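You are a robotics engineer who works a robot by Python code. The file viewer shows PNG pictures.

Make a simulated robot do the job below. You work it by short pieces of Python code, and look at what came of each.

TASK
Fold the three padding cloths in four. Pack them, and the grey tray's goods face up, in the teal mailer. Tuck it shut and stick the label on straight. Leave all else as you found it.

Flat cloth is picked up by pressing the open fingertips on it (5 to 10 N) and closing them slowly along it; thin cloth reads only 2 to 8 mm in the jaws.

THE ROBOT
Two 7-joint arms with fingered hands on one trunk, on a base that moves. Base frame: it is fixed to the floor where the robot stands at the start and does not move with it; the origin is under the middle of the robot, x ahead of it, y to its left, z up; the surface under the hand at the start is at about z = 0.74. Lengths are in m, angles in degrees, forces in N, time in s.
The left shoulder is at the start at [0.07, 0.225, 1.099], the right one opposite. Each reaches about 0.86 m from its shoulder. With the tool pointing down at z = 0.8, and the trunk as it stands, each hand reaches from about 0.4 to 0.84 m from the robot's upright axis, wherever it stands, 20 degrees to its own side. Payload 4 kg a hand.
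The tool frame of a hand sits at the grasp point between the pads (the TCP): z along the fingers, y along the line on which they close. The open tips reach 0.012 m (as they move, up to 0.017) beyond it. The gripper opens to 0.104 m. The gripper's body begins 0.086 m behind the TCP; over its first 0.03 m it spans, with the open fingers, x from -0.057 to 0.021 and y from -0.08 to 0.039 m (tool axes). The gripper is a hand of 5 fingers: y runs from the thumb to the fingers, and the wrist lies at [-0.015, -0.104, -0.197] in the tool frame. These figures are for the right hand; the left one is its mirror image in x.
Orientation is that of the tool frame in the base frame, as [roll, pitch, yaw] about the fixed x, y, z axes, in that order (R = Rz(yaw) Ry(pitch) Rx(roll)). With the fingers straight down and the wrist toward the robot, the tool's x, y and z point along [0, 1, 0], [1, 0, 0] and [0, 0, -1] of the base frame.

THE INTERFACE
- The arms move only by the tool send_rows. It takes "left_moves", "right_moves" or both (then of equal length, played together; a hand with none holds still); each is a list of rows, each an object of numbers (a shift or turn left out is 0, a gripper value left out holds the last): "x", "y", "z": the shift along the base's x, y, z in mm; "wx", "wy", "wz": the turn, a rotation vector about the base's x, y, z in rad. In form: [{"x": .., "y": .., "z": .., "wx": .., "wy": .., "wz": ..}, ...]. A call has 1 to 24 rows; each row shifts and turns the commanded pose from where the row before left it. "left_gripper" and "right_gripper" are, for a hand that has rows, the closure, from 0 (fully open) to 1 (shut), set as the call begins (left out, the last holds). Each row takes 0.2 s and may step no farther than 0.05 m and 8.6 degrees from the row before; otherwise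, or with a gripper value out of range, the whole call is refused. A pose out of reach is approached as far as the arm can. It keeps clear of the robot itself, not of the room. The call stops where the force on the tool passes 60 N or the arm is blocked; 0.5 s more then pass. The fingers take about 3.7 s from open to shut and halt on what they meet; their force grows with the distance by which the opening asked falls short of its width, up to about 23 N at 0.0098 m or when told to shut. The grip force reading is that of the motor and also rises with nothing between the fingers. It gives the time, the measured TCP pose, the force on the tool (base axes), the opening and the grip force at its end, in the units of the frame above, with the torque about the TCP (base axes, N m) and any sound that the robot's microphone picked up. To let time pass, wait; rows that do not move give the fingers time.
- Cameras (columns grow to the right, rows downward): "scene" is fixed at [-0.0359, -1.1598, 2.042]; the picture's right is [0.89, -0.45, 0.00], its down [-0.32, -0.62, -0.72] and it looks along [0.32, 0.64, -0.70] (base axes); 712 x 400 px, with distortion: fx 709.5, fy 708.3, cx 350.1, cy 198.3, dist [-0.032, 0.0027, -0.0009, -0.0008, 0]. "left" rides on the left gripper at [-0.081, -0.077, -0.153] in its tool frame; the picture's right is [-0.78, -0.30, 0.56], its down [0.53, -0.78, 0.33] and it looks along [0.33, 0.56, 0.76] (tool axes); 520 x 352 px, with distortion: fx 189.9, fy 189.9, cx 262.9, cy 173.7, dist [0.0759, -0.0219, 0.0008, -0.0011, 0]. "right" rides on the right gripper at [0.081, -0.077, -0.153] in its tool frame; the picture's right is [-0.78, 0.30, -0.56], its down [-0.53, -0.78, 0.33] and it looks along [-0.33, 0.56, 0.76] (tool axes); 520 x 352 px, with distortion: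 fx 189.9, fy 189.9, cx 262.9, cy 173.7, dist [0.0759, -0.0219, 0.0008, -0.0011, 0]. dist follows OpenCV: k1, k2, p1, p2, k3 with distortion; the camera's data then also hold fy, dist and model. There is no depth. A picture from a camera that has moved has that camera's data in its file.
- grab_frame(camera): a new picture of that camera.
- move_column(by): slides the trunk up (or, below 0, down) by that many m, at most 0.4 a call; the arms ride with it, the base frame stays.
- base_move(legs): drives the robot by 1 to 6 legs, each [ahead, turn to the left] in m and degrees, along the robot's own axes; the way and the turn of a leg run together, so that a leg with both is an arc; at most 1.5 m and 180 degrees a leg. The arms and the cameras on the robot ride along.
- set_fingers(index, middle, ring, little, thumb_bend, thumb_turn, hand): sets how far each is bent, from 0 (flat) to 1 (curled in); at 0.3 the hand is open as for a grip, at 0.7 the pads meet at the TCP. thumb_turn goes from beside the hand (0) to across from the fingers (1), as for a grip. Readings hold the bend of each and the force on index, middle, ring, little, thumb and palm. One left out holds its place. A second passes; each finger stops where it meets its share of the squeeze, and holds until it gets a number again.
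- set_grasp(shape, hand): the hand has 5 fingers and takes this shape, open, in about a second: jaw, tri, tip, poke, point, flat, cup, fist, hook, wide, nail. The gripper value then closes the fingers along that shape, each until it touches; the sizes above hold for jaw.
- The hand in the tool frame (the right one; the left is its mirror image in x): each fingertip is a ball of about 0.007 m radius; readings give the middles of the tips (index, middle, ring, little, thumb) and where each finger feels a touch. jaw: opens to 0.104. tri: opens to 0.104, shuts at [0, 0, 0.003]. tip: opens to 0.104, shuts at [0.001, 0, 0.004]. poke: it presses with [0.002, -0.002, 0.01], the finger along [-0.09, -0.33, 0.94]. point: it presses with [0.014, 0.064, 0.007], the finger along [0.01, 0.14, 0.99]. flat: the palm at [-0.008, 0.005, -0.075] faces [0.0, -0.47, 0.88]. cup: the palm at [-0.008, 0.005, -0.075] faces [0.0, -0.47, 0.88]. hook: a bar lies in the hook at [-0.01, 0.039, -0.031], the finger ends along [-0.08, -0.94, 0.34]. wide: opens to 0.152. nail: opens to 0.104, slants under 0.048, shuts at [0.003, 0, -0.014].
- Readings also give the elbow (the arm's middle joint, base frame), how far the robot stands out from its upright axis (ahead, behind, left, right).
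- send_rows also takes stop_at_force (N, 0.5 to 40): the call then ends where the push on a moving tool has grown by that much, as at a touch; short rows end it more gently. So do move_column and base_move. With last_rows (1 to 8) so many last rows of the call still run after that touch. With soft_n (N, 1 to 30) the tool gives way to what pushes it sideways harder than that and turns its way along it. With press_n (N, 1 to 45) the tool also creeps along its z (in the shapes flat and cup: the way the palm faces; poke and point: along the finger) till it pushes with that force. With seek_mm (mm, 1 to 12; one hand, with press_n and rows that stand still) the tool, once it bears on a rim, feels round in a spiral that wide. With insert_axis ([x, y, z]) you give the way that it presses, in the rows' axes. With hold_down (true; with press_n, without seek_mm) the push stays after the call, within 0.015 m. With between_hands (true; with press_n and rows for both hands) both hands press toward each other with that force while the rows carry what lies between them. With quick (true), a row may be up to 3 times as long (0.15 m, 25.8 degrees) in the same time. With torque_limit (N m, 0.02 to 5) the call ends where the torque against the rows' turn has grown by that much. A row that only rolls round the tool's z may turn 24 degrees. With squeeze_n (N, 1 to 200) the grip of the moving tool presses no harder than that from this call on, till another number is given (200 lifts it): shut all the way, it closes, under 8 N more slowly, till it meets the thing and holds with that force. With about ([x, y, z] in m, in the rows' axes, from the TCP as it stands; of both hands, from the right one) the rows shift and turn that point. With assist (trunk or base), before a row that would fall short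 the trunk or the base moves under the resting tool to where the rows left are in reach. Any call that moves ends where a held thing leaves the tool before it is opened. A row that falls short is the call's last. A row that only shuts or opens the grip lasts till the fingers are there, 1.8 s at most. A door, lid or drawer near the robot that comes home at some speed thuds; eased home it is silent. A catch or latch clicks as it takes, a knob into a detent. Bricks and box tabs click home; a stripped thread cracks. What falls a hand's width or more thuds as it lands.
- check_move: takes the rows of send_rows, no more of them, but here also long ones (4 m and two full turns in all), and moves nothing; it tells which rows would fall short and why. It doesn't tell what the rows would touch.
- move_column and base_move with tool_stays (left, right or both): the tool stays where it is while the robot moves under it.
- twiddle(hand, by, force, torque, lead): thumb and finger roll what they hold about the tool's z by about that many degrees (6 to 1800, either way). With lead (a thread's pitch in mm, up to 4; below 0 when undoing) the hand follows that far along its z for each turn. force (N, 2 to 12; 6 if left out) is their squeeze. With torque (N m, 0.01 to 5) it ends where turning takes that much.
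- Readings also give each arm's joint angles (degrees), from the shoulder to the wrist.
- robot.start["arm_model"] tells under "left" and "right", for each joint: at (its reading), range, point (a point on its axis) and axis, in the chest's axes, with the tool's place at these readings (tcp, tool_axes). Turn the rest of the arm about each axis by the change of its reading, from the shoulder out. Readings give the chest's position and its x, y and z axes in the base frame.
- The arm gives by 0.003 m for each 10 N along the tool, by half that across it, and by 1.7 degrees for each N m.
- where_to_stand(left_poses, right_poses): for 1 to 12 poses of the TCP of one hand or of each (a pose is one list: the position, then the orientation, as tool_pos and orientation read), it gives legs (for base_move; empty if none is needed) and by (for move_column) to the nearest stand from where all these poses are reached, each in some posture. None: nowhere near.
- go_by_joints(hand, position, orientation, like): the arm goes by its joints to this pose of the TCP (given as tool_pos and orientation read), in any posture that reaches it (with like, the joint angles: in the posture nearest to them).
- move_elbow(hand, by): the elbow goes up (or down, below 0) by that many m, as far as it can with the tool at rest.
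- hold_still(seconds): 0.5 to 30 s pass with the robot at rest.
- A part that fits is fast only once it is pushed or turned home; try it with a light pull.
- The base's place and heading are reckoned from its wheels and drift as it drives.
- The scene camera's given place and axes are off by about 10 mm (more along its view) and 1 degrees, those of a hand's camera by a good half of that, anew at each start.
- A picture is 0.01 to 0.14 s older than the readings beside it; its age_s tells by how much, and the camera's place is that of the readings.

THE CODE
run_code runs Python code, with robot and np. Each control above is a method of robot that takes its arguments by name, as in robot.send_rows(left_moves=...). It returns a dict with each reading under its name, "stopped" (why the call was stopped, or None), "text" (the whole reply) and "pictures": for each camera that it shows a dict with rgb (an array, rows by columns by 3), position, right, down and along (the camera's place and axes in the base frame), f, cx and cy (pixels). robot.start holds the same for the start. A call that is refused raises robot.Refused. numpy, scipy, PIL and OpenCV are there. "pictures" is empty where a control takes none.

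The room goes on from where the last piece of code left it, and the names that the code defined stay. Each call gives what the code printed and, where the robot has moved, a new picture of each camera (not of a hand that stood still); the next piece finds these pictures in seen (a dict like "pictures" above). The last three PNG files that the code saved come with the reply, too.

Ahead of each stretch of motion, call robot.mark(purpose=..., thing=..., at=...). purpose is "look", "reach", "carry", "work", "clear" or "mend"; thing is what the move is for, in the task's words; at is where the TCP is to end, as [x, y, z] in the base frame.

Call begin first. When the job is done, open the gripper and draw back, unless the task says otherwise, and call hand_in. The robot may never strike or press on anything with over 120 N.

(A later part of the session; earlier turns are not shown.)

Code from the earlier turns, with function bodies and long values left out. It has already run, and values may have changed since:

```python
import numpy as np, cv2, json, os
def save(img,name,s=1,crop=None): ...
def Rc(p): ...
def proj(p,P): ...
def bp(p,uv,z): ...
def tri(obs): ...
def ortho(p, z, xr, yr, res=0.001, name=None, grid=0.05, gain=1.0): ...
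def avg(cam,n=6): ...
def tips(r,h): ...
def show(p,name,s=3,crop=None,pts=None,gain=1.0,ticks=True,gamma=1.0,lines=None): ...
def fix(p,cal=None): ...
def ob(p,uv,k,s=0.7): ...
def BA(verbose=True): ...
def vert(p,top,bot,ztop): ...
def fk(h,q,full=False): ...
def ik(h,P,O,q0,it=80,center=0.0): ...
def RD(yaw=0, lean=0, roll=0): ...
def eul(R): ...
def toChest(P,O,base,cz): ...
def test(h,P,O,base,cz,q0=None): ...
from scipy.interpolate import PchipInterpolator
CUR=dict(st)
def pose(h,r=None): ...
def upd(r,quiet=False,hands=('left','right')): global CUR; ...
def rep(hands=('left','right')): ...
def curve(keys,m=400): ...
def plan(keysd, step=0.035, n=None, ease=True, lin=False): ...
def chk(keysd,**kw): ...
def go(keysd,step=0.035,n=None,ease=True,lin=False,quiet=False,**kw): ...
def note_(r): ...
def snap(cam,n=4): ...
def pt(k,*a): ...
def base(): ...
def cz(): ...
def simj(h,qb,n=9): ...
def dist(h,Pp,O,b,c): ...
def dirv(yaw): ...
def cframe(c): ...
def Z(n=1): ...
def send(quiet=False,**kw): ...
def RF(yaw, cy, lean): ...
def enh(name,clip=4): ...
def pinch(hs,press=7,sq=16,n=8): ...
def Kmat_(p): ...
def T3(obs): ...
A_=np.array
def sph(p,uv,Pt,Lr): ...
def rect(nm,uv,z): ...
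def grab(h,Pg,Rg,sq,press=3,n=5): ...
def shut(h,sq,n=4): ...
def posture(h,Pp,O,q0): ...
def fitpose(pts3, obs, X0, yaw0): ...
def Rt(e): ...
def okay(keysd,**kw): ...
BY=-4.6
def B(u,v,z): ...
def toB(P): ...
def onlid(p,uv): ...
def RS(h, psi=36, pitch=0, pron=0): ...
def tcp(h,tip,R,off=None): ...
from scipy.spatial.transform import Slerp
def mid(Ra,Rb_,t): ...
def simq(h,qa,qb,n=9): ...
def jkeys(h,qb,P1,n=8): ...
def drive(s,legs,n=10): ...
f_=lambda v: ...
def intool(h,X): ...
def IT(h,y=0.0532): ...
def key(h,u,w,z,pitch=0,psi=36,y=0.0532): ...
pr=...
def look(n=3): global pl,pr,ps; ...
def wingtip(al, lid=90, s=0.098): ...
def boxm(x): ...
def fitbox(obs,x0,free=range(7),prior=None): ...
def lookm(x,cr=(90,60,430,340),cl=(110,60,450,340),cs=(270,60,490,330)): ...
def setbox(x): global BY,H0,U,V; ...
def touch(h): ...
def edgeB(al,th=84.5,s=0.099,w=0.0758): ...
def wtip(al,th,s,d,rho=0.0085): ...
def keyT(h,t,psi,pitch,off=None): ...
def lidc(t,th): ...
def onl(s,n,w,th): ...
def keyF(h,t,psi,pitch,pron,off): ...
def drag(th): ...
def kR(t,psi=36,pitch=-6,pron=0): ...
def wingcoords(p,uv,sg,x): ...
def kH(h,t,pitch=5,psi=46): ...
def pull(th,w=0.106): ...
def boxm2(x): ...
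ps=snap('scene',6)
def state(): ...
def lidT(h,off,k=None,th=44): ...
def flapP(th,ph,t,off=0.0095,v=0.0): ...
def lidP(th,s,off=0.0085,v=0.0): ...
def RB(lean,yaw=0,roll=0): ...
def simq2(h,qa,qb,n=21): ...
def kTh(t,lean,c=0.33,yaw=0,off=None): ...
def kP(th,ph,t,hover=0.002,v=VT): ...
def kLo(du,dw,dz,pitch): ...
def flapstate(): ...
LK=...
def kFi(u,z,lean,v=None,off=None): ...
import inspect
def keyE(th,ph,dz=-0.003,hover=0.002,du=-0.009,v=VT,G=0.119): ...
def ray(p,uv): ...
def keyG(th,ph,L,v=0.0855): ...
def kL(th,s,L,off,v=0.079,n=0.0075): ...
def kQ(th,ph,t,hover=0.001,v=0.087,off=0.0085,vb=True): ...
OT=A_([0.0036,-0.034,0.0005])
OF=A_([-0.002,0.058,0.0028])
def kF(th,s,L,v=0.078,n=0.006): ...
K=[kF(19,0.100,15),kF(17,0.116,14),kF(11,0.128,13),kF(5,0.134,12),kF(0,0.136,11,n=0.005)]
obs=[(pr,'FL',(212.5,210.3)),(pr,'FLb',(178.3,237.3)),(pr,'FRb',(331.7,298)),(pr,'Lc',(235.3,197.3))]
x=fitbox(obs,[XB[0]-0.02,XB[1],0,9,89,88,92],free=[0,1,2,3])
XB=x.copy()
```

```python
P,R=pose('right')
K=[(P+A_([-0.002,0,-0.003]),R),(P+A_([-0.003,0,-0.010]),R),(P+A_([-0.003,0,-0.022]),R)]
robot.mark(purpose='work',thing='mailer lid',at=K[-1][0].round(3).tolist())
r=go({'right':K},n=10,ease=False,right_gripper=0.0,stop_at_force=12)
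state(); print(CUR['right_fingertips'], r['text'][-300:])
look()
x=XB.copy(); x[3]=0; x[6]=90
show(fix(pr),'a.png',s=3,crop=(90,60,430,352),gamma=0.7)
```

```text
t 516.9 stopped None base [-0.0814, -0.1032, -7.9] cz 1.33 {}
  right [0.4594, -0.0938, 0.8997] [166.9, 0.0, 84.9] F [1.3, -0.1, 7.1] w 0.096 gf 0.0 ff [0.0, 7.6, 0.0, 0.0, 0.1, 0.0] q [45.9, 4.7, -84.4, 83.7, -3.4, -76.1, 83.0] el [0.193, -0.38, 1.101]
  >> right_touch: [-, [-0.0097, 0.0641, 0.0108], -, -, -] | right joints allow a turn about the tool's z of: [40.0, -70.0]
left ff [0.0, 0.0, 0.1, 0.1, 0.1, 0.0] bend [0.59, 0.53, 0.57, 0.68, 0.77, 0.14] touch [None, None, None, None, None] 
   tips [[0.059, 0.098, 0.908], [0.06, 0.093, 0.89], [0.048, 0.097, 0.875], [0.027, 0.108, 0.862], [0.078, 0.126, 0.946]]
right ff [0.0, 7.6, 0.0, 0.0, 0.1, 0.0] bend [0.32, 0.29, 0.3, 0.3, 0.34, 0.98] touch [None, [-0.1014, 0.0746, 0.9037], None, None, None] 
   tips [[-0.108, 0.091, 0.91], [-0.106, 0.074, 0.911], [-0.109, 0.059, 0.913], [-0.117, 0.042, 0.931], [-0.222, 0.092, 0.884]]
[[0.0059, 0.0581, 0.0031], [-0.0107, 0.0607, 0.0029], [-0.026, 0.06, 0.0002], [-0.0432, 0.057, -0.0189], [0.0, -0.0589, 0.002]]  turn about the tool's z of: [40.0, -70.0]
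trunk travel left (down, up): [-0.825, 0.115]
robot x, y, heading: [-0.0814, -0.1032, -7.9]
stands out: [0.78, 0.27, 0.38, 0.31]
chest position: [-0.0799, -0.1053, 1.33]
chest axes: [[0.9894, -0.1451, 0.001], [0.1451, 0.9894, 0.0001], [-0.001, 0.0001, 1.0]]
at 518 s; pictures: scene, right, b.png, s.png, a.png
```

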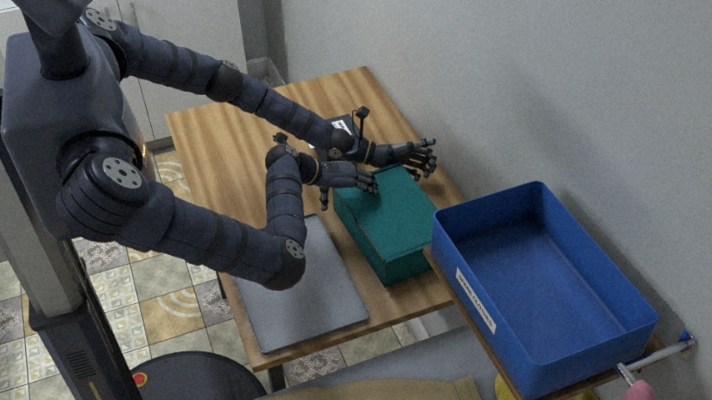

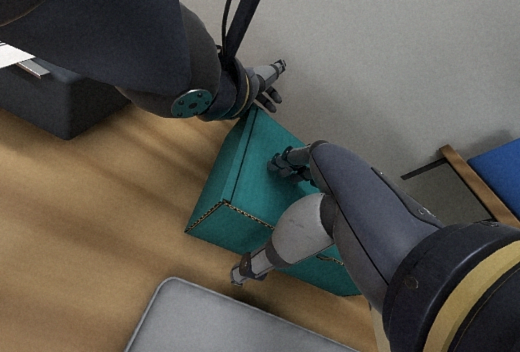

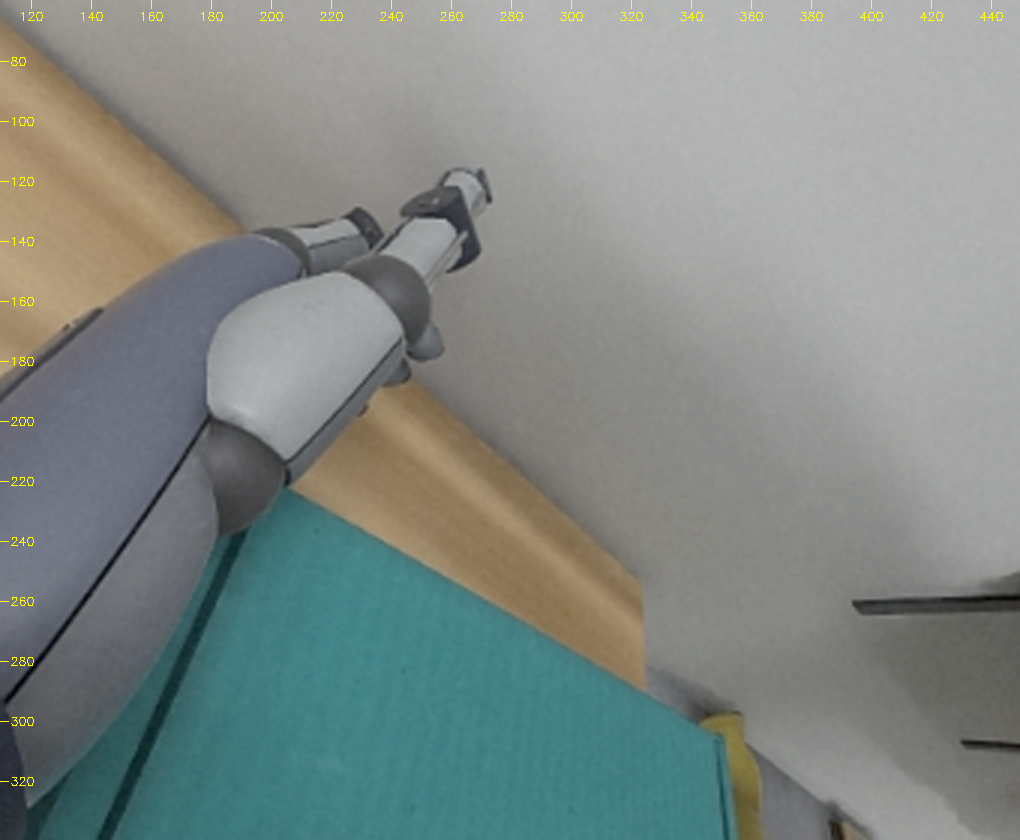

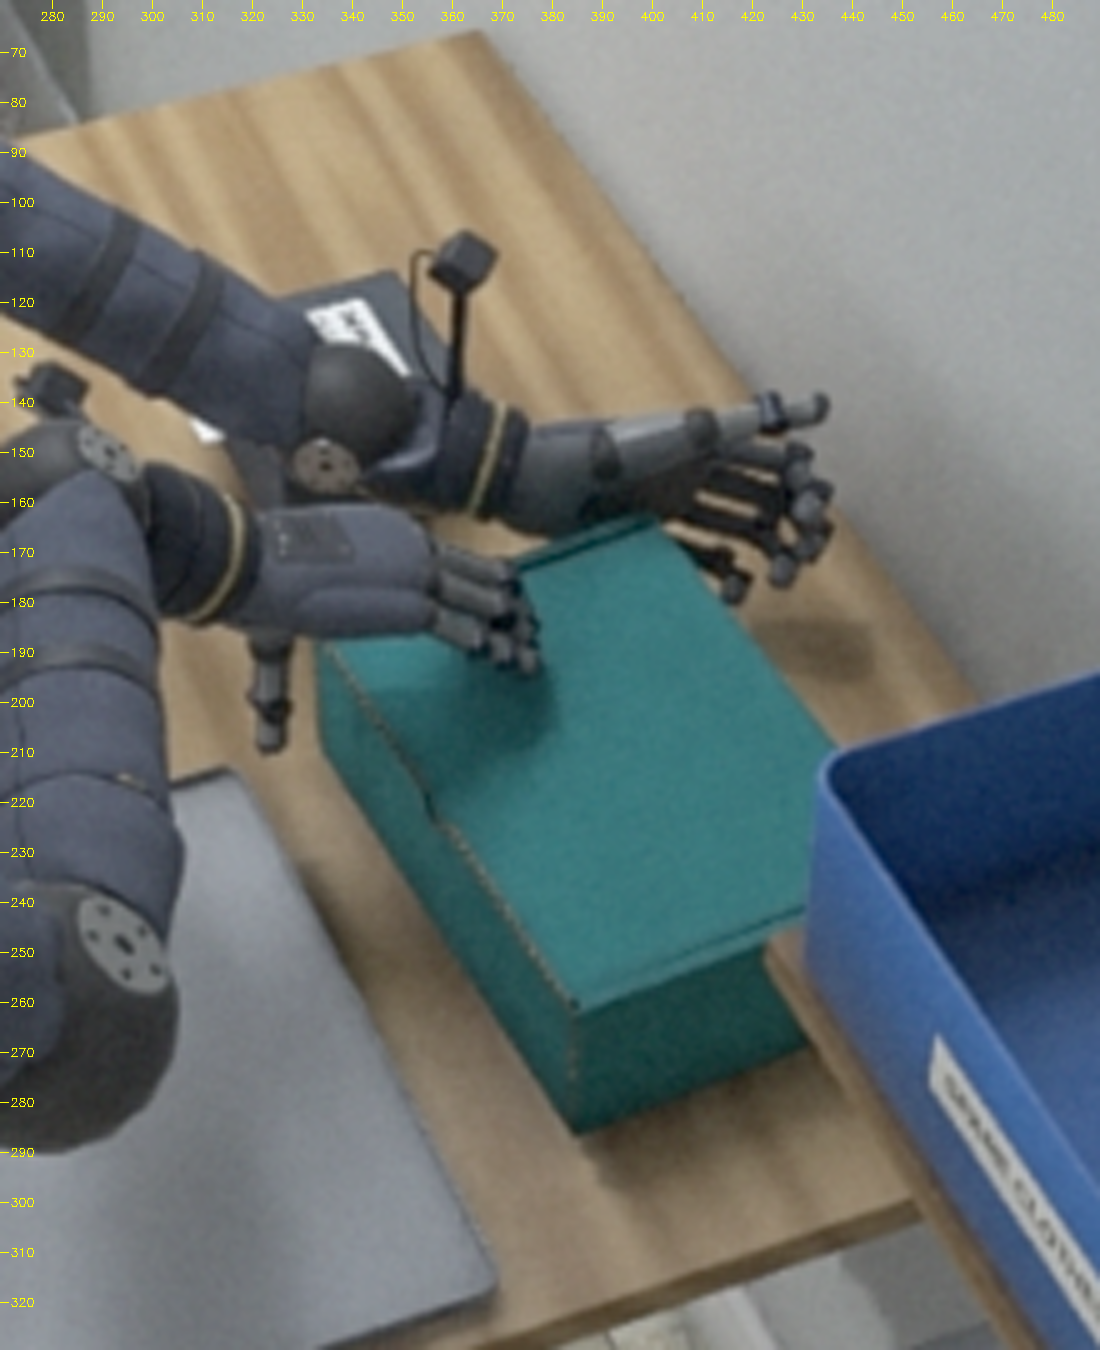

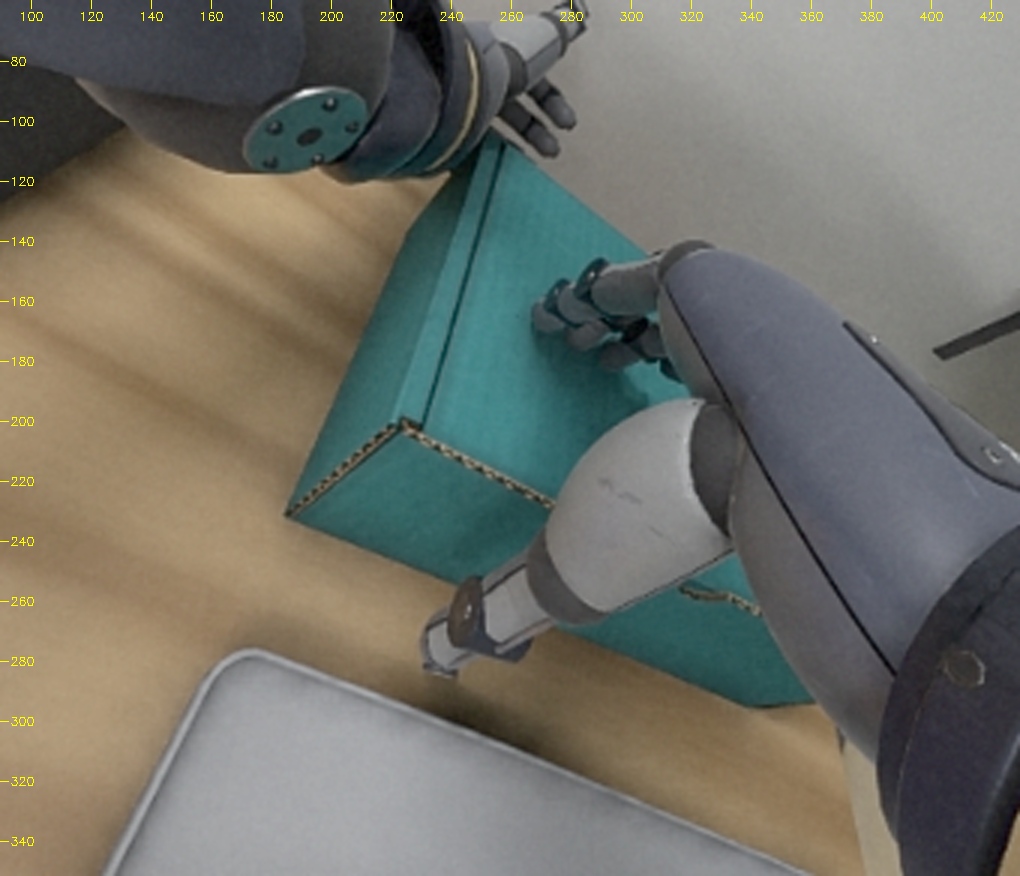

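```python
print(r['text'][:900])
show(fix(pr),'a.png',s=6,crop=(0,10,170,150),gamma=0.6)
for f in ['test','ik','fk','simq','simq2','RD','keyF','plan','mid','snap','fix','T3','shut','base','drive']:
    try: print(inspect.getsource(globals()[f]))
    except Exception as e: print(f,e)
print(robot.start['arm_model']['left']['range'], CUR['left_joints'] if 'left_joints' in CUR else [k for k in CUR if 'left' in k])
print(LK if 'LK' in globals() else None)
```

```text
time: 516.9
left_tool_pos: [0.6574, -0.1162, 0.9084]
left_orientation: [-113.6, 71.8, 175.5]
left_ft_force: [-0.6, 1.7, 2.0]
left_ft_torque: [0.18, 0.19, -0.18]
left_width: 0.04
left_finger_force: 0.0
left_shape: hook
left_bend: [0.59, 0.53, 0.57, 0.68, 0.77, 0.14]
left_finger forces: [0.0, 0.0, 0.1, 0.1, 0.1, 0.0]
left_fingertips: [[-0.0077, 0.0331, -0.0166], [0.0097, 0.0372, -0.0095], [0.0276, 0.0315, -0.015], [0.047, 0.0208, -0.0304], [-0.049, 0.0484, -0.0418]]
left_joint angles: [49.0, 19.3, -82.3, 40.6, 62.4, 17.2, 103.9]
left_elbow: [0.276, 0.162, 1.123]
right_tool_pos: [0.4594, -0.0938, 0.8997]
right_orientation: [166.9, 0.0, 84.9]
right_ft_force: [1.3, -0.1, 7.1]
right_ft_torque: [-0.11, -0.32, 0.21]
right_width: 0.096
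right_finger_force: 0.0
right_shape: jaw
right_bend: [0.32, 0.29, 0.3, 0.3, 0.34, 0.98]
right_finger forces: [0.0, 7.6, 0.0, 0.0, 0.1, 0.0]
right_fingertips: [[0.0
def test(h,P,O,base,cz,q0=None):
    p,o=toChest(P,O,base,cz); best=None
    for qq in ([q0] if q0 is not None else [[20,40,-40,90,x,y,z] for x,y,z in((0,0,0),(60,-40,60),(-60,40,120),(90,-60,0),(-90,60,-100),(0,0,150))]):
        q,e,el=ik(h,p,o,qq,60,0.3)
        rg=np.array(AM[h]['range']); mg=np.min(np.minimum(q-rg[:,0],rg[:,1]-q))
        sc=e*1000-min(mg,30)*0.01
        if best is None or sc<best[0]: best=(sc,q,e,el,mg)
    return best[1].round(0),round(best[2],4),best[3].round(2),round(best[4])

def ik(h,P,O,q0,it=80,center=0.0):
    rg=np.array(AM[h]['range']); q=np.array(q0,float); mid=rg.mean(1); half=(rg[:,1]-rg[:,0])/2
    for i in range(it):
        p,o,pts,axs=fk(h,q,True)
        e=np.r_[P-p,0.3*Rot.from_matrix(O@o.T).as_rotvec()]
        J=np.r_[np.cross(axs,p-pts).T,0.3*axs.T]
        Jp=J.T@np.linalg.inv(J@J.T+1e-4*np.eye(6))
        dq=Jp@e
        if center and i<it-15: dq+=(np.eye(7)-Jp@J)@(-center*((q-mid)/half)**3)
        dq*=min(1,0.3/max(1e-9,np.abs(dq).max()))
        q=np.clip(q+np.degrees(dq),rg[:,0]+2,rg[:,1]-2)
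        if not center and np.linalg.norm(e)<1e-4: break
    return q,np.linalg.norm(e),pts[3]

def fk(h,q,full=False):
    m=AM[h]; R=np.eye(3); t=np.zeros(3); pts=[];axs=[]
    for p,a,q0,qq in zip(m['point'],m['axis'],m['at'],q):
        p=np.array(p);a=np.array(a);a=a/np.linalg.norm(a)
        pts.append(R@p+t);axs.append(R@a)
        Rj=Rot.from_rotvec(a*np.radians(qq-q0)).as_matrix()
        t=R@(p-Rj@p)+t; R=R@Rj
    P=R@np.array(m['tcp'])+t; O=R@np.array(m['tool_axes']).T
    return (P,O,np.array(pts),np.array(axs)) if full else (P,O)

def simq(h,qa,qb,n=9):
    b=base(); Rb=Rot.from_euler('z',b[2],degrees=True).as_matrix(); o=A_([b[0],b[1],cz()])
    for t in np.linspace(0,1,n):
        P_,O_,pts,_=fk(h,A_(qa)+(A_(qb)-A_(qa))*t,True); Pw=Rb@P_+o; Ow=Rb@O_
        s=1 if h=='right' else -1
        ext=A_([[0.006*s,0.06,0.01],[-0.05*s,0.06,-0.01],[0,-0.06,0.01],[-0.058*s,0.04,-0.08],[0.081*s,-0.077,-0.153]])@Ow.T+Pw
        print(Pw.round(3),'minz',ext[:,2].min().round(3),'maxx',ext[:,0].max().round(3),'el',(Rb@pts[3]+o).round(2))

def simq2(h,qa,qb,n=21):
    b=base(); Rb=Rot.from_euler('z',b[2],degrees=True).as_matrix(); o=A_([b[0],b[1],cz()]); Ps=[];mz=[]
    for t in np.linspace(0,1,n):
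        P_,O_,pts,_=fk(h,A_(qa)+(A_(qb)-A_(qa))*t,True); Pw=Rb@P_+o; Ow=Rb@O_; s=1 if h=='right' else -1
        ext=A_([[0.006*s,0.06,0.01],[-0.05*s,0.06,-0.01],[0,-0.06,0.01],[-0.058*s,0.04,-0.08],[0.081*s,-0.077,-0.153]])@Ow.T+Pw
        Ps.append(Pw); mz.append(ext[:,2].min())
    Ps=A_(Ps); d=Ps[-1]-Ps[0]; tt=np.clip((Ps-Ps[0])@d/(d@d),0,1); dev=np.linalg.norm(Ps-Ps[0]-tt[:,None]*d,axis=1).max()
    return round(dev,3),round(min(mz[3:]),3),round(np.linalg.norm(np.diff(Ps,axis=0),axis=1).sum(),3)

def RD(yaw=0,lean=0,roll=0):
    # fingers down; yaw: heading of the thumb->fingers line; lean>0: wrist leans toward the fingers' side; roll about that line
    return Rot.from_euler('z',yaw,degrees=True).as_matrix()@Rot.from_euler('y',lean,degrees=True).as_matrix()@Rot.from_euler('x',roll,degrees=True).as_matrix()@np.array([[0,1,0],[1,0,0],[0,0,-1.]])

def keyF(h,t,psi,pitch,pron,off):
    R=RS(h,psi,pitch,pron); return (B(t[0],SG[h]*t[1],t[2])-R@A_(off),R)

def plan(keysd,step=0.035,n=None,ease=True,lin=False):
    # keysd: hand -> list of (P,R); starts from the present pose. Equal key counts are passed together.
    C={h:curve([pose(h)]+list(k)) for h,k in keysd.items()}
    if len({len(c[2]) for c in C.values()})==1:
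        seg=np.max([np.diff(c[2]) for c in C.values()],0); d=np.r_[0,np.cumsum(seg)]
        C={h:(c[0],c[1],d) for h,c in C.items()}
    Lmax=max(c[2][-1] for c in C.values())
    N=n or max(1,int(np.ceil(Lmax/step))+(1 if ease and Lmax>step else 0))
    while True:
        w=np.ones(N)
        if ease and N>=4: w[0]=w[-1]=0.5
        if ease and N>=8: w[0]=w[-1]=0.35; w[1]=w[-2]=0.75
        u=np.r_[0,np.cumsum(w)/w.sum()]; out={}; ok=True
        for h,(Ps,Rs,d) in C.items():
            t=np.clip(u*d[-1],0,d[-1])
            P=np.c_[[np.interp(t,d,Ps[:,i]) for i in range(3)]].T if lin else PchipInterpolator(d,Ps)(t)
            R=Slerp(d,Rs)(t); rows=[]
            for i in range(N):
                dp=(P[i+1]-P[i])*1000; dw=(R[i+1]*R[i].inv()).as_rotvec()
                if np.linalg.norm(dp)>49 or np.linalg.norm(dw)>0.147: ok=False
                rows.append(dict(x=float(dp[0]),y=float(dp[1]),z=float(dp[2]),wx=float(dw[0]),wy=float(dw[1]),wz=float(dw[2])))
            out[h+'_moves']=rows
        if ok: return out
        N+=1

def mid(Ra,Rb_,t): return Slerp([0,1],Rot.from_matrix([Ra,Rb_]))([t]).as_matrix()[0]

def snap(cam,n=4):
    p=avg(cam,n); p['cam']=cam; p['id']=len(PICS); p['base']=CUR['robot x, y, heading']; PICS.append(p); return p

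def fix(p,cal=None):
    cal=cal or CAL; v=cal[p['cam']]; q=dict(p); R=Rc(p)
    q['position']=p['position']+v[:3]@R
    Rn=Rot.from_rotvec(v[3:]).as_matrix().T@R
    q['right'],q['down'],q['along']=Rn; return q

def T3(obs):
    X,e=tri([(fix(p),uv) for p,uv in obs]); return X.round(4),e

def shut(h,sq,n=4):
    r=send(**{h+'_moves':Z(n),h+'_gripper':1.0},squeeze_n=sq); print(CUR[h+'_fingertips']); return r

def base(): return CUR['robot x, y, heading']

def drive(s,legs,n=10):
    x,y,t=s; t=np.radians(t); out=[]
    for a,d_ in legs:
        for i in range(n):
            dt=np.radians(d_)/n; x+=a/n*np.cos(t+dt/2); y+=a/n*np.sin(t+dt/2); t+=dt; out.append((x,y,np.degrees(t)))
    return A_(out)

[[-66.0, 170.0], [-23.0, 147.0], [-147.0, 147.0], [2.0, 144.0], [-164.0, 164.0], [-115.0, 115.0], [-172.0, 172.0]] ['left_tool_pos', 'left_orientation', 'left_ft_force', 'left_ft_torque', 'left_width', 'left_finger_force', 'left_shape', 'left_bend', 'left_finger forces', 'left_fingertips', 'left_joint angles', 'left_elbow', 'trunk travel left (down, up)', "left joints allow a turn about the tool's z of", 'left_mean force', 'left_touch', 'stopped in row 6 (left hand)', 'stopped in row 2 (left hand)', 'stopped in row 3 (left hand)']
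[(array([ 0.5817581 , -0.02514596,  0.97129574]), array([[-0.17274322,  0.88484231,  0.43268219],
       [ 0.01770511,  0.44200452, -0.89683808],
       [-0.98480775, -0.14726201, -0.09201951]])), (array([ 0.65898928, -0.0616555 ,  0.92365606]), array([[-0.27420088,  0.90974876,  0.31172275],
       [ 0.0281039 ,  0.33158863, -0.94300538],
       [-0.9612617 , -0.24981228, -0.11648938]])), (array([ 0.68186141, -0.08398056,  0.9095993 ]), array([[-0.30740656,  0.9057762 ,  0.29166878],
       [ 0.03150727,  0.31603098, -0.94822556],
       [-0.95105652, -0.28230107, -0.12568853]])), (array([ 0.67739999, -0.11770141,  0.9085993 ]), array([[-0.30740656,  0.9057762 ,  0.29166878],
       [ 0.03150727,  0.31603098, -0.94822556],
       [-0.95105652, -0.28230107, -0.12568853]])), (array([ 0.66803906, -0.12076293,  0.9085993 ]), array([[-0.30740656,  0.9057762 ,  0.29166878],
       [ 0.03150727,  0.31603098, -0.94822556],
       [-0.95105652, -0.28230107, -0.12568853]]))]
at 518 s; pictures: a.png
```

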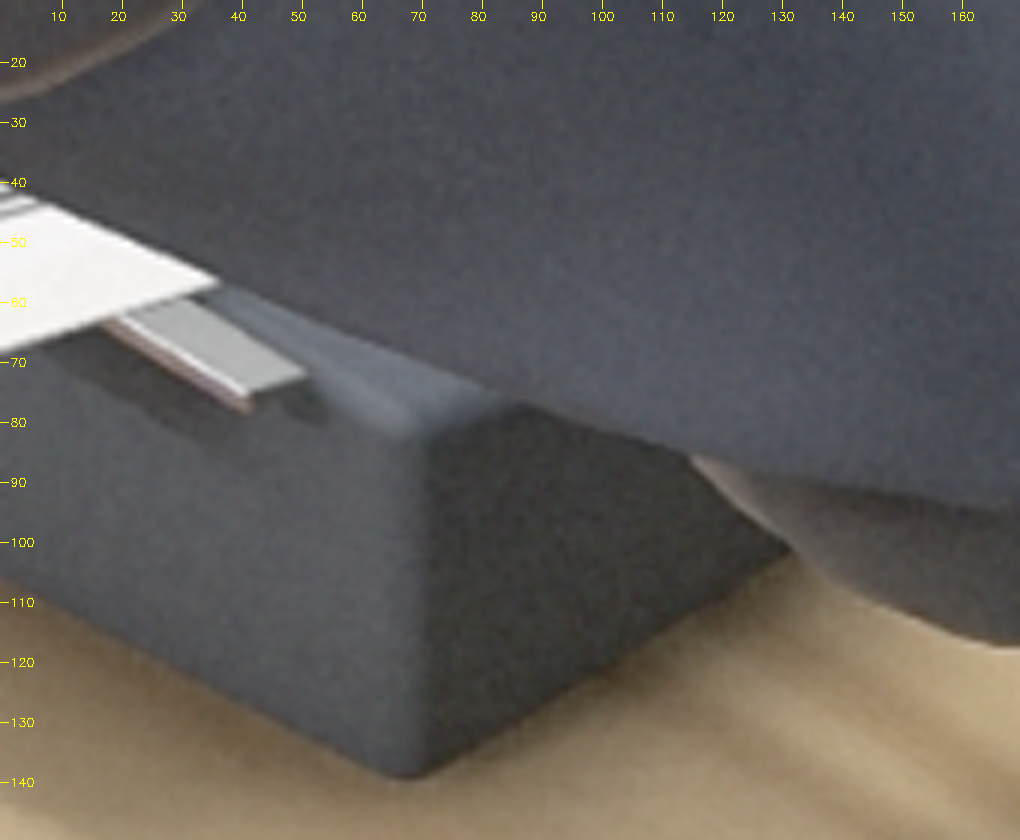

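```python
b_=base(); c_=cz()
qL=CUR['left_joint angles']
LY=-4.2
def wrist(h,k): return k[0]+k[1]@A_([0.015 if h=='left' else -0.015,-0.104,-0.197])
for nm,k in(('pre',(A_([0.42,0.150,0.91]),RD(LY,-62))),('pinch',(A_([0.472,0.147,0.893]),RD(LY,-63))),('mid',(A_([0.46,0.0,0.99]),RD(-3,-65))),('place',(B(-0.135,0,0.935),RD(BY,-70)))):
    for q0 in([10,20,-40,90,0,-50,90],[10,20,-40,90,150,50,-80]):
        print(nm,test('left',k[0],k[1],b_,c_,q0),wrist('left',k).round(3))
Pl,Rl=pose('left'); print(wrist('left',(Pl,Rl)))
K=[(Pl+A_([0.0,0.02,0.02]),Rl),(A_([0.62,-0.03,0.985]),mid(Rl,RD(-25,-62),0.25)),(A_([0.52,0.08,1.01]),mid(Rl,RD(-10,-62),0.7)),(A_([0.43,0.145,0.97]),RD(LY,-62)),(A_([0.41,0.150,0.915]),RD(LY,-62))]
print(okay({'left':K},step=0.04))
from scipy.spatial.transform import Rotation as Rot
def follow(h,K,q0,step=0.02):
    Ps,Rs,d=curve([pose(h)]+K); t=np.linspace(0,d[-1],int(d[-1]/step)+2); P=PchipInterpolator(d,Ps)(t); R=Slerp(d,Rs)(t); q=A_(q0,float)
    for i in range(len(t)):
        p,o=toChest(P[i],R[i].as_matrix(),base(),cz()); q,e,el=ik(h,p,o,q,40)
        if i%2==0: print(P[i].round(3),q.round(0),round(e,4),wrist(h,(P[i],R[i].as_matrix())).round(3))
follow('left',K,qL)
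```

```text
pre (array([ -3.,  53., -55.,  95., -92., -67., 140.]), np.float64(0.0), array([ 0.07,  0.48, -0.21]), 32) [0.199 0.181 0.911]
pre (array([-20.,  39., -25.,  95.,  69.,  48., -36.]), np.float64(0.0), array([-0.  ,  0.43, -0.25]), 46) [0.199 0.181 0.911]
pinch (array([  6.,  48., -58.,  84., -93., -64., 144.]), np.float64(0.0), array([ 0.1 ,  0.46, -0.23]), 28) [0.251 0.178 0.89 ]
pinch (array([-10.,  34., -25.,  84.,  62.,  44., -29.]), np.float64(0.0), array([ 0.04,  0.4 , -0.28]), 56) [0.251 0.178 0.89 ]
mid (array([  2.,  34., -48., 105., -87., -58., 109.]), np.float64(0.0), array([ 0.09,  0.4 , -0.28]), 39) [0.239 0.027 0.979]
mid (array([ -9.,  22., -31., 105.,  81.,  42., -69.]), np.float64(0.0), array([ 0.04,  0.34, -0.31]), 39) [0.239 0.027 0.979]
place (array([ 21.,   4., -68.,  64., -93., -73., 117.]), np.float64(0.0), array([ 0.2 ,  0.23, -0.3 ]), 27) [ 0.267 -0.162  0.905]
place (array([ 11.,  -3., -47.,  64.,  66.,  61., -60.]), np.float64(0.0), array([ 0.15,  0.19, -0.32]), 20) [ 0.267 -0.162  0.905]
[0.49867934 0.03560821 0.94854994]
17 rows: every row is in reach

True
[ 0.657 -0.116  0.908] [ 50.  18. -84.  39.  62.  18. 106.] 0.0 [0.499 0.036 0.949]
[ 0.657 -0.09   0.935] [ 48.  25. -76.  50.  64.  12.  96.] 0.0 [0.497 0.061 0.975]
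[ 0.649 -0.069  0.956] [ 39.  29. -58.  60.  65.   4.  75.] 0.0 [0.486 0.078 0.997]
[ 0.635 -0.05   0.973] [ 29.  27. -38.  70.  57.  -5.  63.] 0.0 [0.468 0.092 1.015]
[ 0.621 -0.031  0.984] [ 23.  27. -29.  77.  48.  -9.  60.] 0.0 [0.45  0.106 1.026]
[ 0.607 -0.013  0.991] [ 17.  26. -21.  83.  38. -12.  57.] 0.0 [0.43  0.115 1.035]
[0.593 0.006 0.997] [ 12.  25. -16.  89.  30. -15.  55.] 0.0 [0.409 0.124 1.042]
[0.577 0.024 1.002] [  7.  24. -11.  94.  24. -15.  53.] 0.0 [0.387 0.132 1.047]
[0.561 0.041 1.006] [  2.  23.  -8.  99.  18. -15.  50.] 0.0 [0.365 0.139 1.049]
[0.543 0.059 1.009] [ -2.  22.  -5. 103.  12. -14.  47.] 0.0 [0.342 0.146 1.049]
[0.525 0.075 1.01 ] [ -7.  21.  -2. 106.   7. -11.  43.] 0.0 [0.319 0.153 1.046]
[0.506 0.093 1.009] [-12.  19.   1. 109.   2.  -8.  40.] 0.0 [0.295 0.16  1.039]
[0.483 0.111 1.002] [-17.  16.   5. 111.  -3.  -3.  36.] 0.0 [0.268 0.167 1.026]
[0.46  0.129 0.992] [-21.  12.   8. 111.  -7.   4.  31.] 0.0 [0.242 0.174 1.007]
[0.439 0.141 0.978] [-24.   8.  11. 109. -11.  12.  26.] 0.0 [0.219 0.177 0.984]
[0.423 0.147 0.957] [-26.   5.  13. 105. -13.  20.  23.] 0.0 [0.202 0.179 0.958]
[0.41  0.15  0.915] [-25.   3.  14.  97. -13.  28.  21.] 0.0 [0.189 0.181 0.916]
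at 520 s; pictures: scene
```

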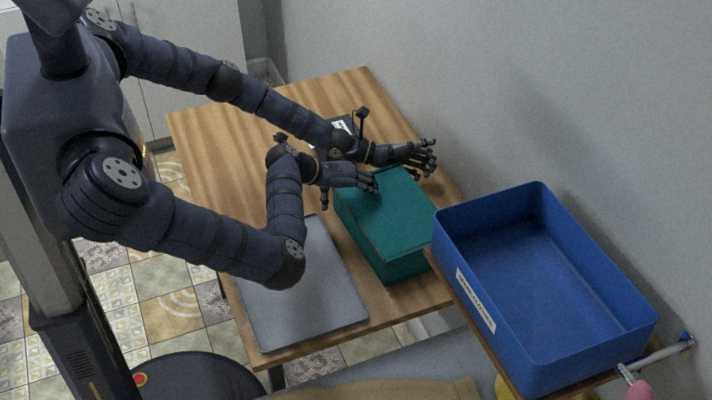

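```python
def hand_spheres(h,k):
    s=1 if h=='right' else -1
    S=[([0,0,0],0.015),([-0.03,0.005,-0.005],0.02),([0.008,0.035,-0.03],0.014),([-0.04,0.03,-0.04],0.016),([0.008,0.03,-0.075],0.018),([-0.04,0.025,-0.085],0.018),
       ([0.005,-0.04,-0.045],0.014),([0.003,-0.033,-0.068],0.02),([0,-0.02,-0.10],0.025),([-0.035,-0.02,-0.10],0.025),([-0.015,-0.055,-0.125],0.036),([-0.015,-0.08,-0.16],0.036),([-0.015,-0.104,-0.197],0.042),
       ([0.081,-0.077,-0.153],0.025),([0.05,-0.07,-0.145],0.012)]
    return A_([k[0]+k[1]@(A_(p)*[s,1,1]) for p,_ in S]),A_([r_ for _,r_ in S])
def hh(kl,kr):
    a,ra=hand_spheres('left',kl); b,rb=hand_spheres('right',kr)
    d=np.linalg.norm(a[:,None]-b[None],axis=2)-ra[:,None]-rb[None]; i=np.unravel_index(d.argmin(),d.shape); return round(d.min(),3),i
def shelfd(k,q0=None):
    q,e,el,mg=test('right',k[0],k[1],base(),cz(),q0 or CUR['right_joint angles'])
    Rb=Rot.from_euler('z',base()[2],degrees=True).as_matrix(); elw=Rb@el+A_([base()[0],base()[1],cz()]); w=wrist('right',k)
    pts=np.r_[np.linspace(w,elw,12),hand_spheres('right',k)[0]]; rad=np.r_[np.linspace(0.04,0.05,12),hand_spheres('right',k)[1]]
    lo=A_([0.455,-0.8,1.03]); hi=A_([0.8,-0.418,1.19]); d=np.linalg.norm(np.maximum(0,np.maximum(lo-pts,pts-hi)),axis=1)-rad
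    return round(d.min(),3),q,mg,elw.round(2)
kl=(B(-0.135,0,0.935),RD(BY,-70))
for yaw in(35,45,55,65):
    for L in(5,18,30):
        R=RB(L,yaw); kr=(B(-0.04,-0.005,0.905)-R@A_([0.002,-0.002,0.01]),R)
        print(yaw,L,hh(kl,kr),shelfd(kr))
```

```text
35 5 (np.float64(0.039), (np.int64(0), np.int64(6))) (np.float64(0.072), array([ 53.,  10., -61.,  56.,  52., -43.,  -5.]), 33, array([ 0.22, -0.41,  1.14]))
35 18 (np.float64(0.006), (np.int64(4), np.int64(13))) (np.float64(0.065), array([ 49.,  17., -64.,  63.,  52., -27.,  -2.]), 40, array([ 0.19, -0.44,  1.13]))
35 30 (np.float64(-0.015), (np.int64(4), np.int64(13))) (np.float64(0.061), array([ 53.,  22., -81.,  65.,  19.,  -6.,  43.]), 45, array([ 0.19, -0.47,  1.14]))
45 5 (np.float64(0.038), (np.int64(4), np.int64(13))) (np.float64(0.062), array([ 54.,   8., -57.,  50.,  64., -45., -26.]), 31, array([ 0.22, -0.4 ,  1.15]))
45 18 (np.float64(0.014), (np.int64(4), np.int64(13))) (np.float64(0.036), array([  77.,   14., -121.,   57.,   12.,    7.,   82.]), 26, array([ 0.26, -0.44,  1.25]))
45 30 (np.float64(0.006), (np.int64(4), np.int64(13))) (np.float64(0.032), array([ 60.,  21., -93.,  58.,  -3.,  10.,  71.]), 44, array([ 0.21, -0.47,  1.17]))
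55 5 (np.float64(0.043), (np.int64(4), np.int64(13))) (np.float64(0.051), array([ 55.,   5., -52.,  41.,  72., -51., -46.]), 28, array([ 0.23, -0.39,  1.15]))
55 18 (np.float64(0.03), (np.int64(4), np.int64(13))) (np.float64(0.02), array([  68.,   15., -100.,   47.,  -36.,   24.,  106.]), 38, array([ 0.25, -0.44,  1.21]))
55 30 (np.float64(0.032), (np.int64(4), np.int64(13))) (np.float64(0.009), array([ 57.,  17., -82.,  47., -29.,  28.,  85.]), 40, array([ 0.21, -0.45,  1.16]))
65 5 (np.float64(0.053), (np.int64(4), np.int64(13))) (np.float64(0.051), array([ 59.,  -1., -45.,  28.,  76., -57., -66.]), 22, array([ 0.25, -0.36,  1.17]))
65 18 (np.float64(0.051), (np.int64(4), np.int64(13))) (np.float64(0.015), array([ 63.,   9., -80.,  33., -50.,  44.,  98.]), 31, array([ 0.24, -0.41,  1.18]))
65 30 (np.float64(0.058), (np.int64(4), np.int64(13))) (np.float64(-0.001), array([ 58.,   9., -71.,  28., -38.,  48.,  80.]), 26, array([ 0.23, -0.41,  1.16]))
at 520 s; pictures: none, as the robot has not moved
```

```python
Pl,Rl=pose('left'); Pr,Rr=pose('right')
RW=RB(6,40); kW=(B(-0.05,-0.035,0.975),RW)
RLk=RD(LY,-58)
KL=[(Pl+A_([0.0,0.02,0.022]),Rl),(A_([0.62,-0.03,0.985]),mid(Rl,RD(-25,-62),0.25)),(A_([0.53,0.075,1.01]),mid(Rl,RD(-10,-60),0.7)),(A_([0.445,0.138,0.985]),RLk)]
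KR=[(Pr+A_([-0.002,0,0.025]),Rr),(Pr+A_([0.01,-0.03,0.068]),mid(Rr,RW,0.15)),(0.35*Pr+0.65*kW[0]+A_([0,0,0.026]),mid(Rr,RW,0.62)),kW]
for a,b in zip(KL,KR): print(hh(a,b),shelfd(b)[0])
if okay({'left':KL,'right':KR},step=0.035):
    robot.mark(purpose='reach',thing='label',at=[0.472,0.147,0.893])
    r=go({'left':KL,'right':KR},step=0.035)
    r=upd(robot.set_grasp(shape='tri',hand='left'),True)
    print(CUR['left_fingertips'],CUR['left_bend'])
    pr=snap('right'); pl=snap('left'); ps=snap('scene')
    show(fix(pl),'a.png',s=2,gamma=0.8); show(fix(pr),'b.png',s=2,gamma=0.8); show(fix(ps),'s.png',s=4,crop=(230,60,490,330),gamma=0.7)
```

```text
(np.float64(0.073), (np.int64(10), np.int64(2))) 0.262
(np.float64(0.1), (np.int64(6), np.int64(2))) 0.212
(np.float64(0.15), (np.int64(13), np.int64(13))) 0.115
(np.float64(0.307), (np.int64(13), np.int64(13))) 0.039
18 rows: every row is in reach

t 526.4 stopped None base [-0.0814, -0.1032, -7.9] cz 1.3294 {}
  left [0.4453, 0.1378, 0.9839] [122.0, 0.1, 85.9] F [2.2, -1.1, 2.0] w 0.04 gf 0.0 ff [0.1, 0.0, 0.1, 0.0, 0.1, 0.0] q [-24.4, 7.6, 10.9, 112.2, -14.6, 6.4, 26.1] el [-0.085, 0.171, 1.024]
  right [0.5724, -0.2208, 0.9712] [174.8, 0.0, 128.3] F [0.4, -0.2, -0.5] w 0.096 gf 0.0 ff [0.0, 0.0, 0.0, 0.1, 0.0, 0.0] q [68.2, 21.2, -83.7, 67.1, 72.3, -38.4, -0.6] el [0.234, -0.48, 1.215]
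  >> left joints allow a turn about the tool's z of: [90.0, -20.0] | right joints allow a turn about the tool's z of: [120.0, -50.0]
[[-0.009, 0.0573, 0.0023], [0.009, 0.0569, 0.003], [0.0248, -0.0063, -0.0531], [0.0375, -0.0079, -0.0582], [-0.0057, -0.0543, 0.0026]] [0.32, 0.32, 0.93, 0.94, 0.32, 0.91]
at 529 s; pictures: scene, right, left, a.png, b.png, s.png
```

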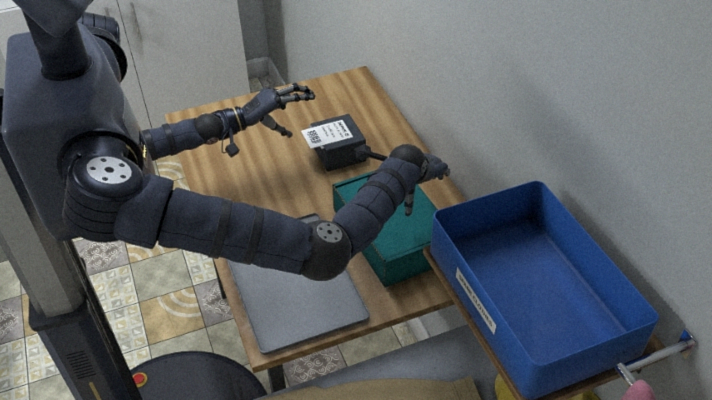

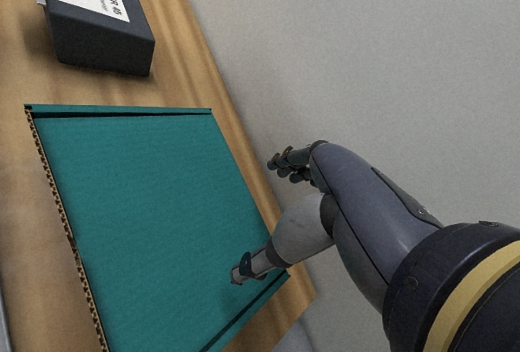

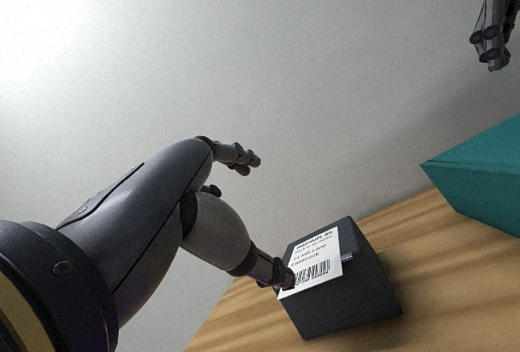

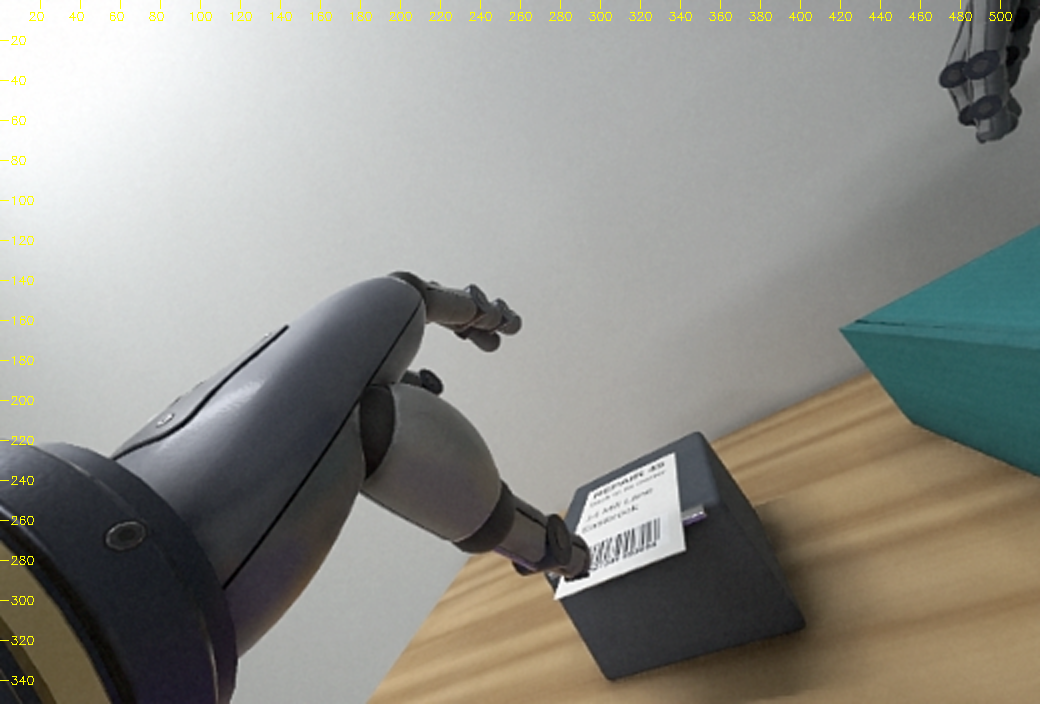

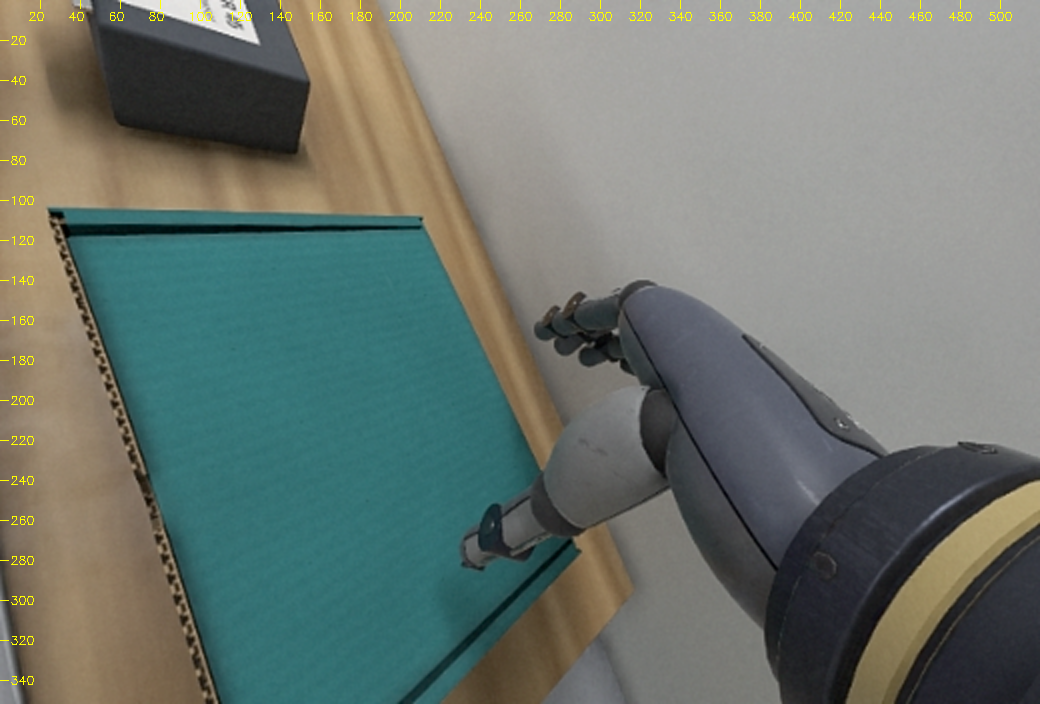

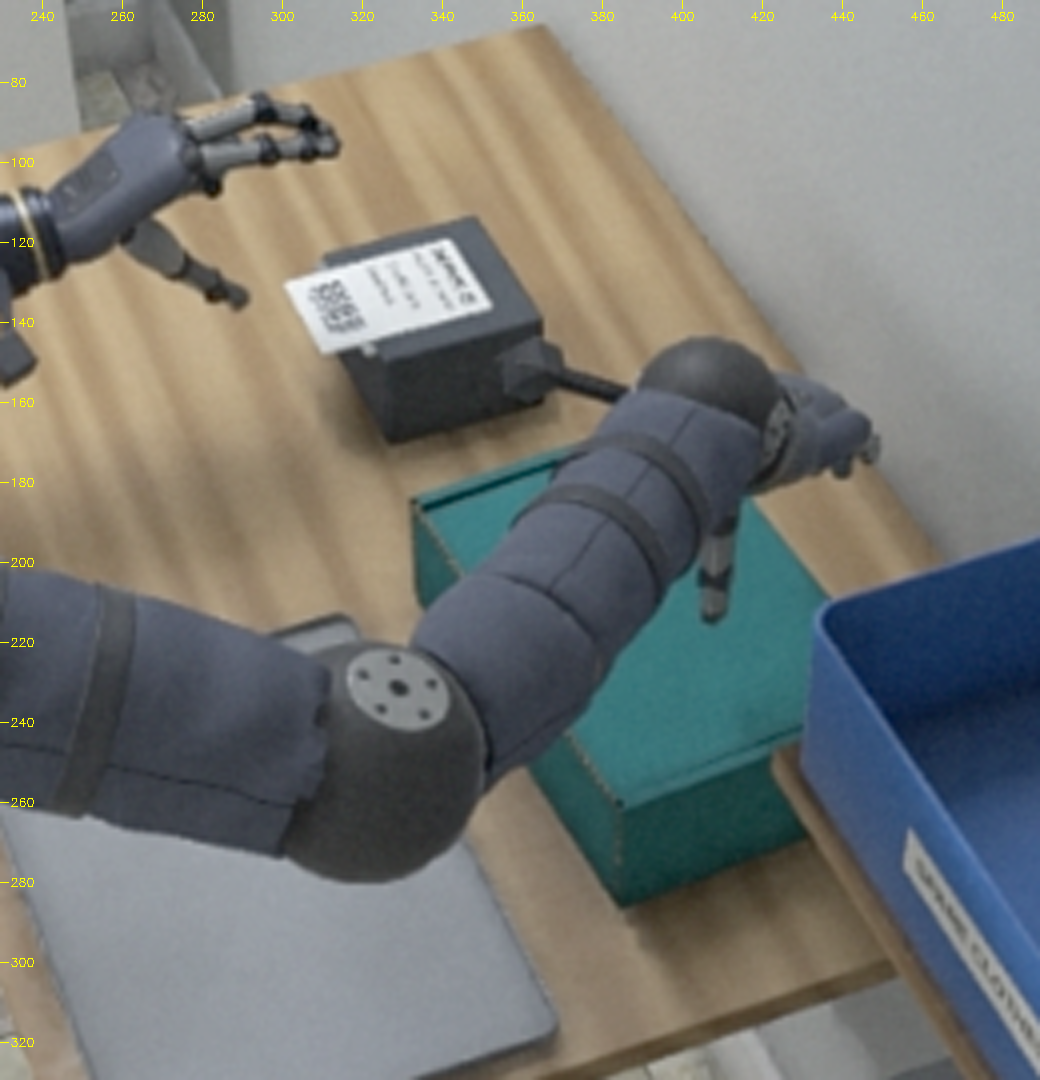

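```python
show(fix(pl),'a.png',s=8,crop=(265,205,395,325),gamma=0.8)
show(fix(ps),'s.png',s=12,crop=(290,105,375,180),gamma=0.8)
show(fix(pr),'b.png',s=7,crop=(20,0,165,90),gamma=0.7)
```

```text
at 529 s; pictures: a.png, s.png, b.png
```

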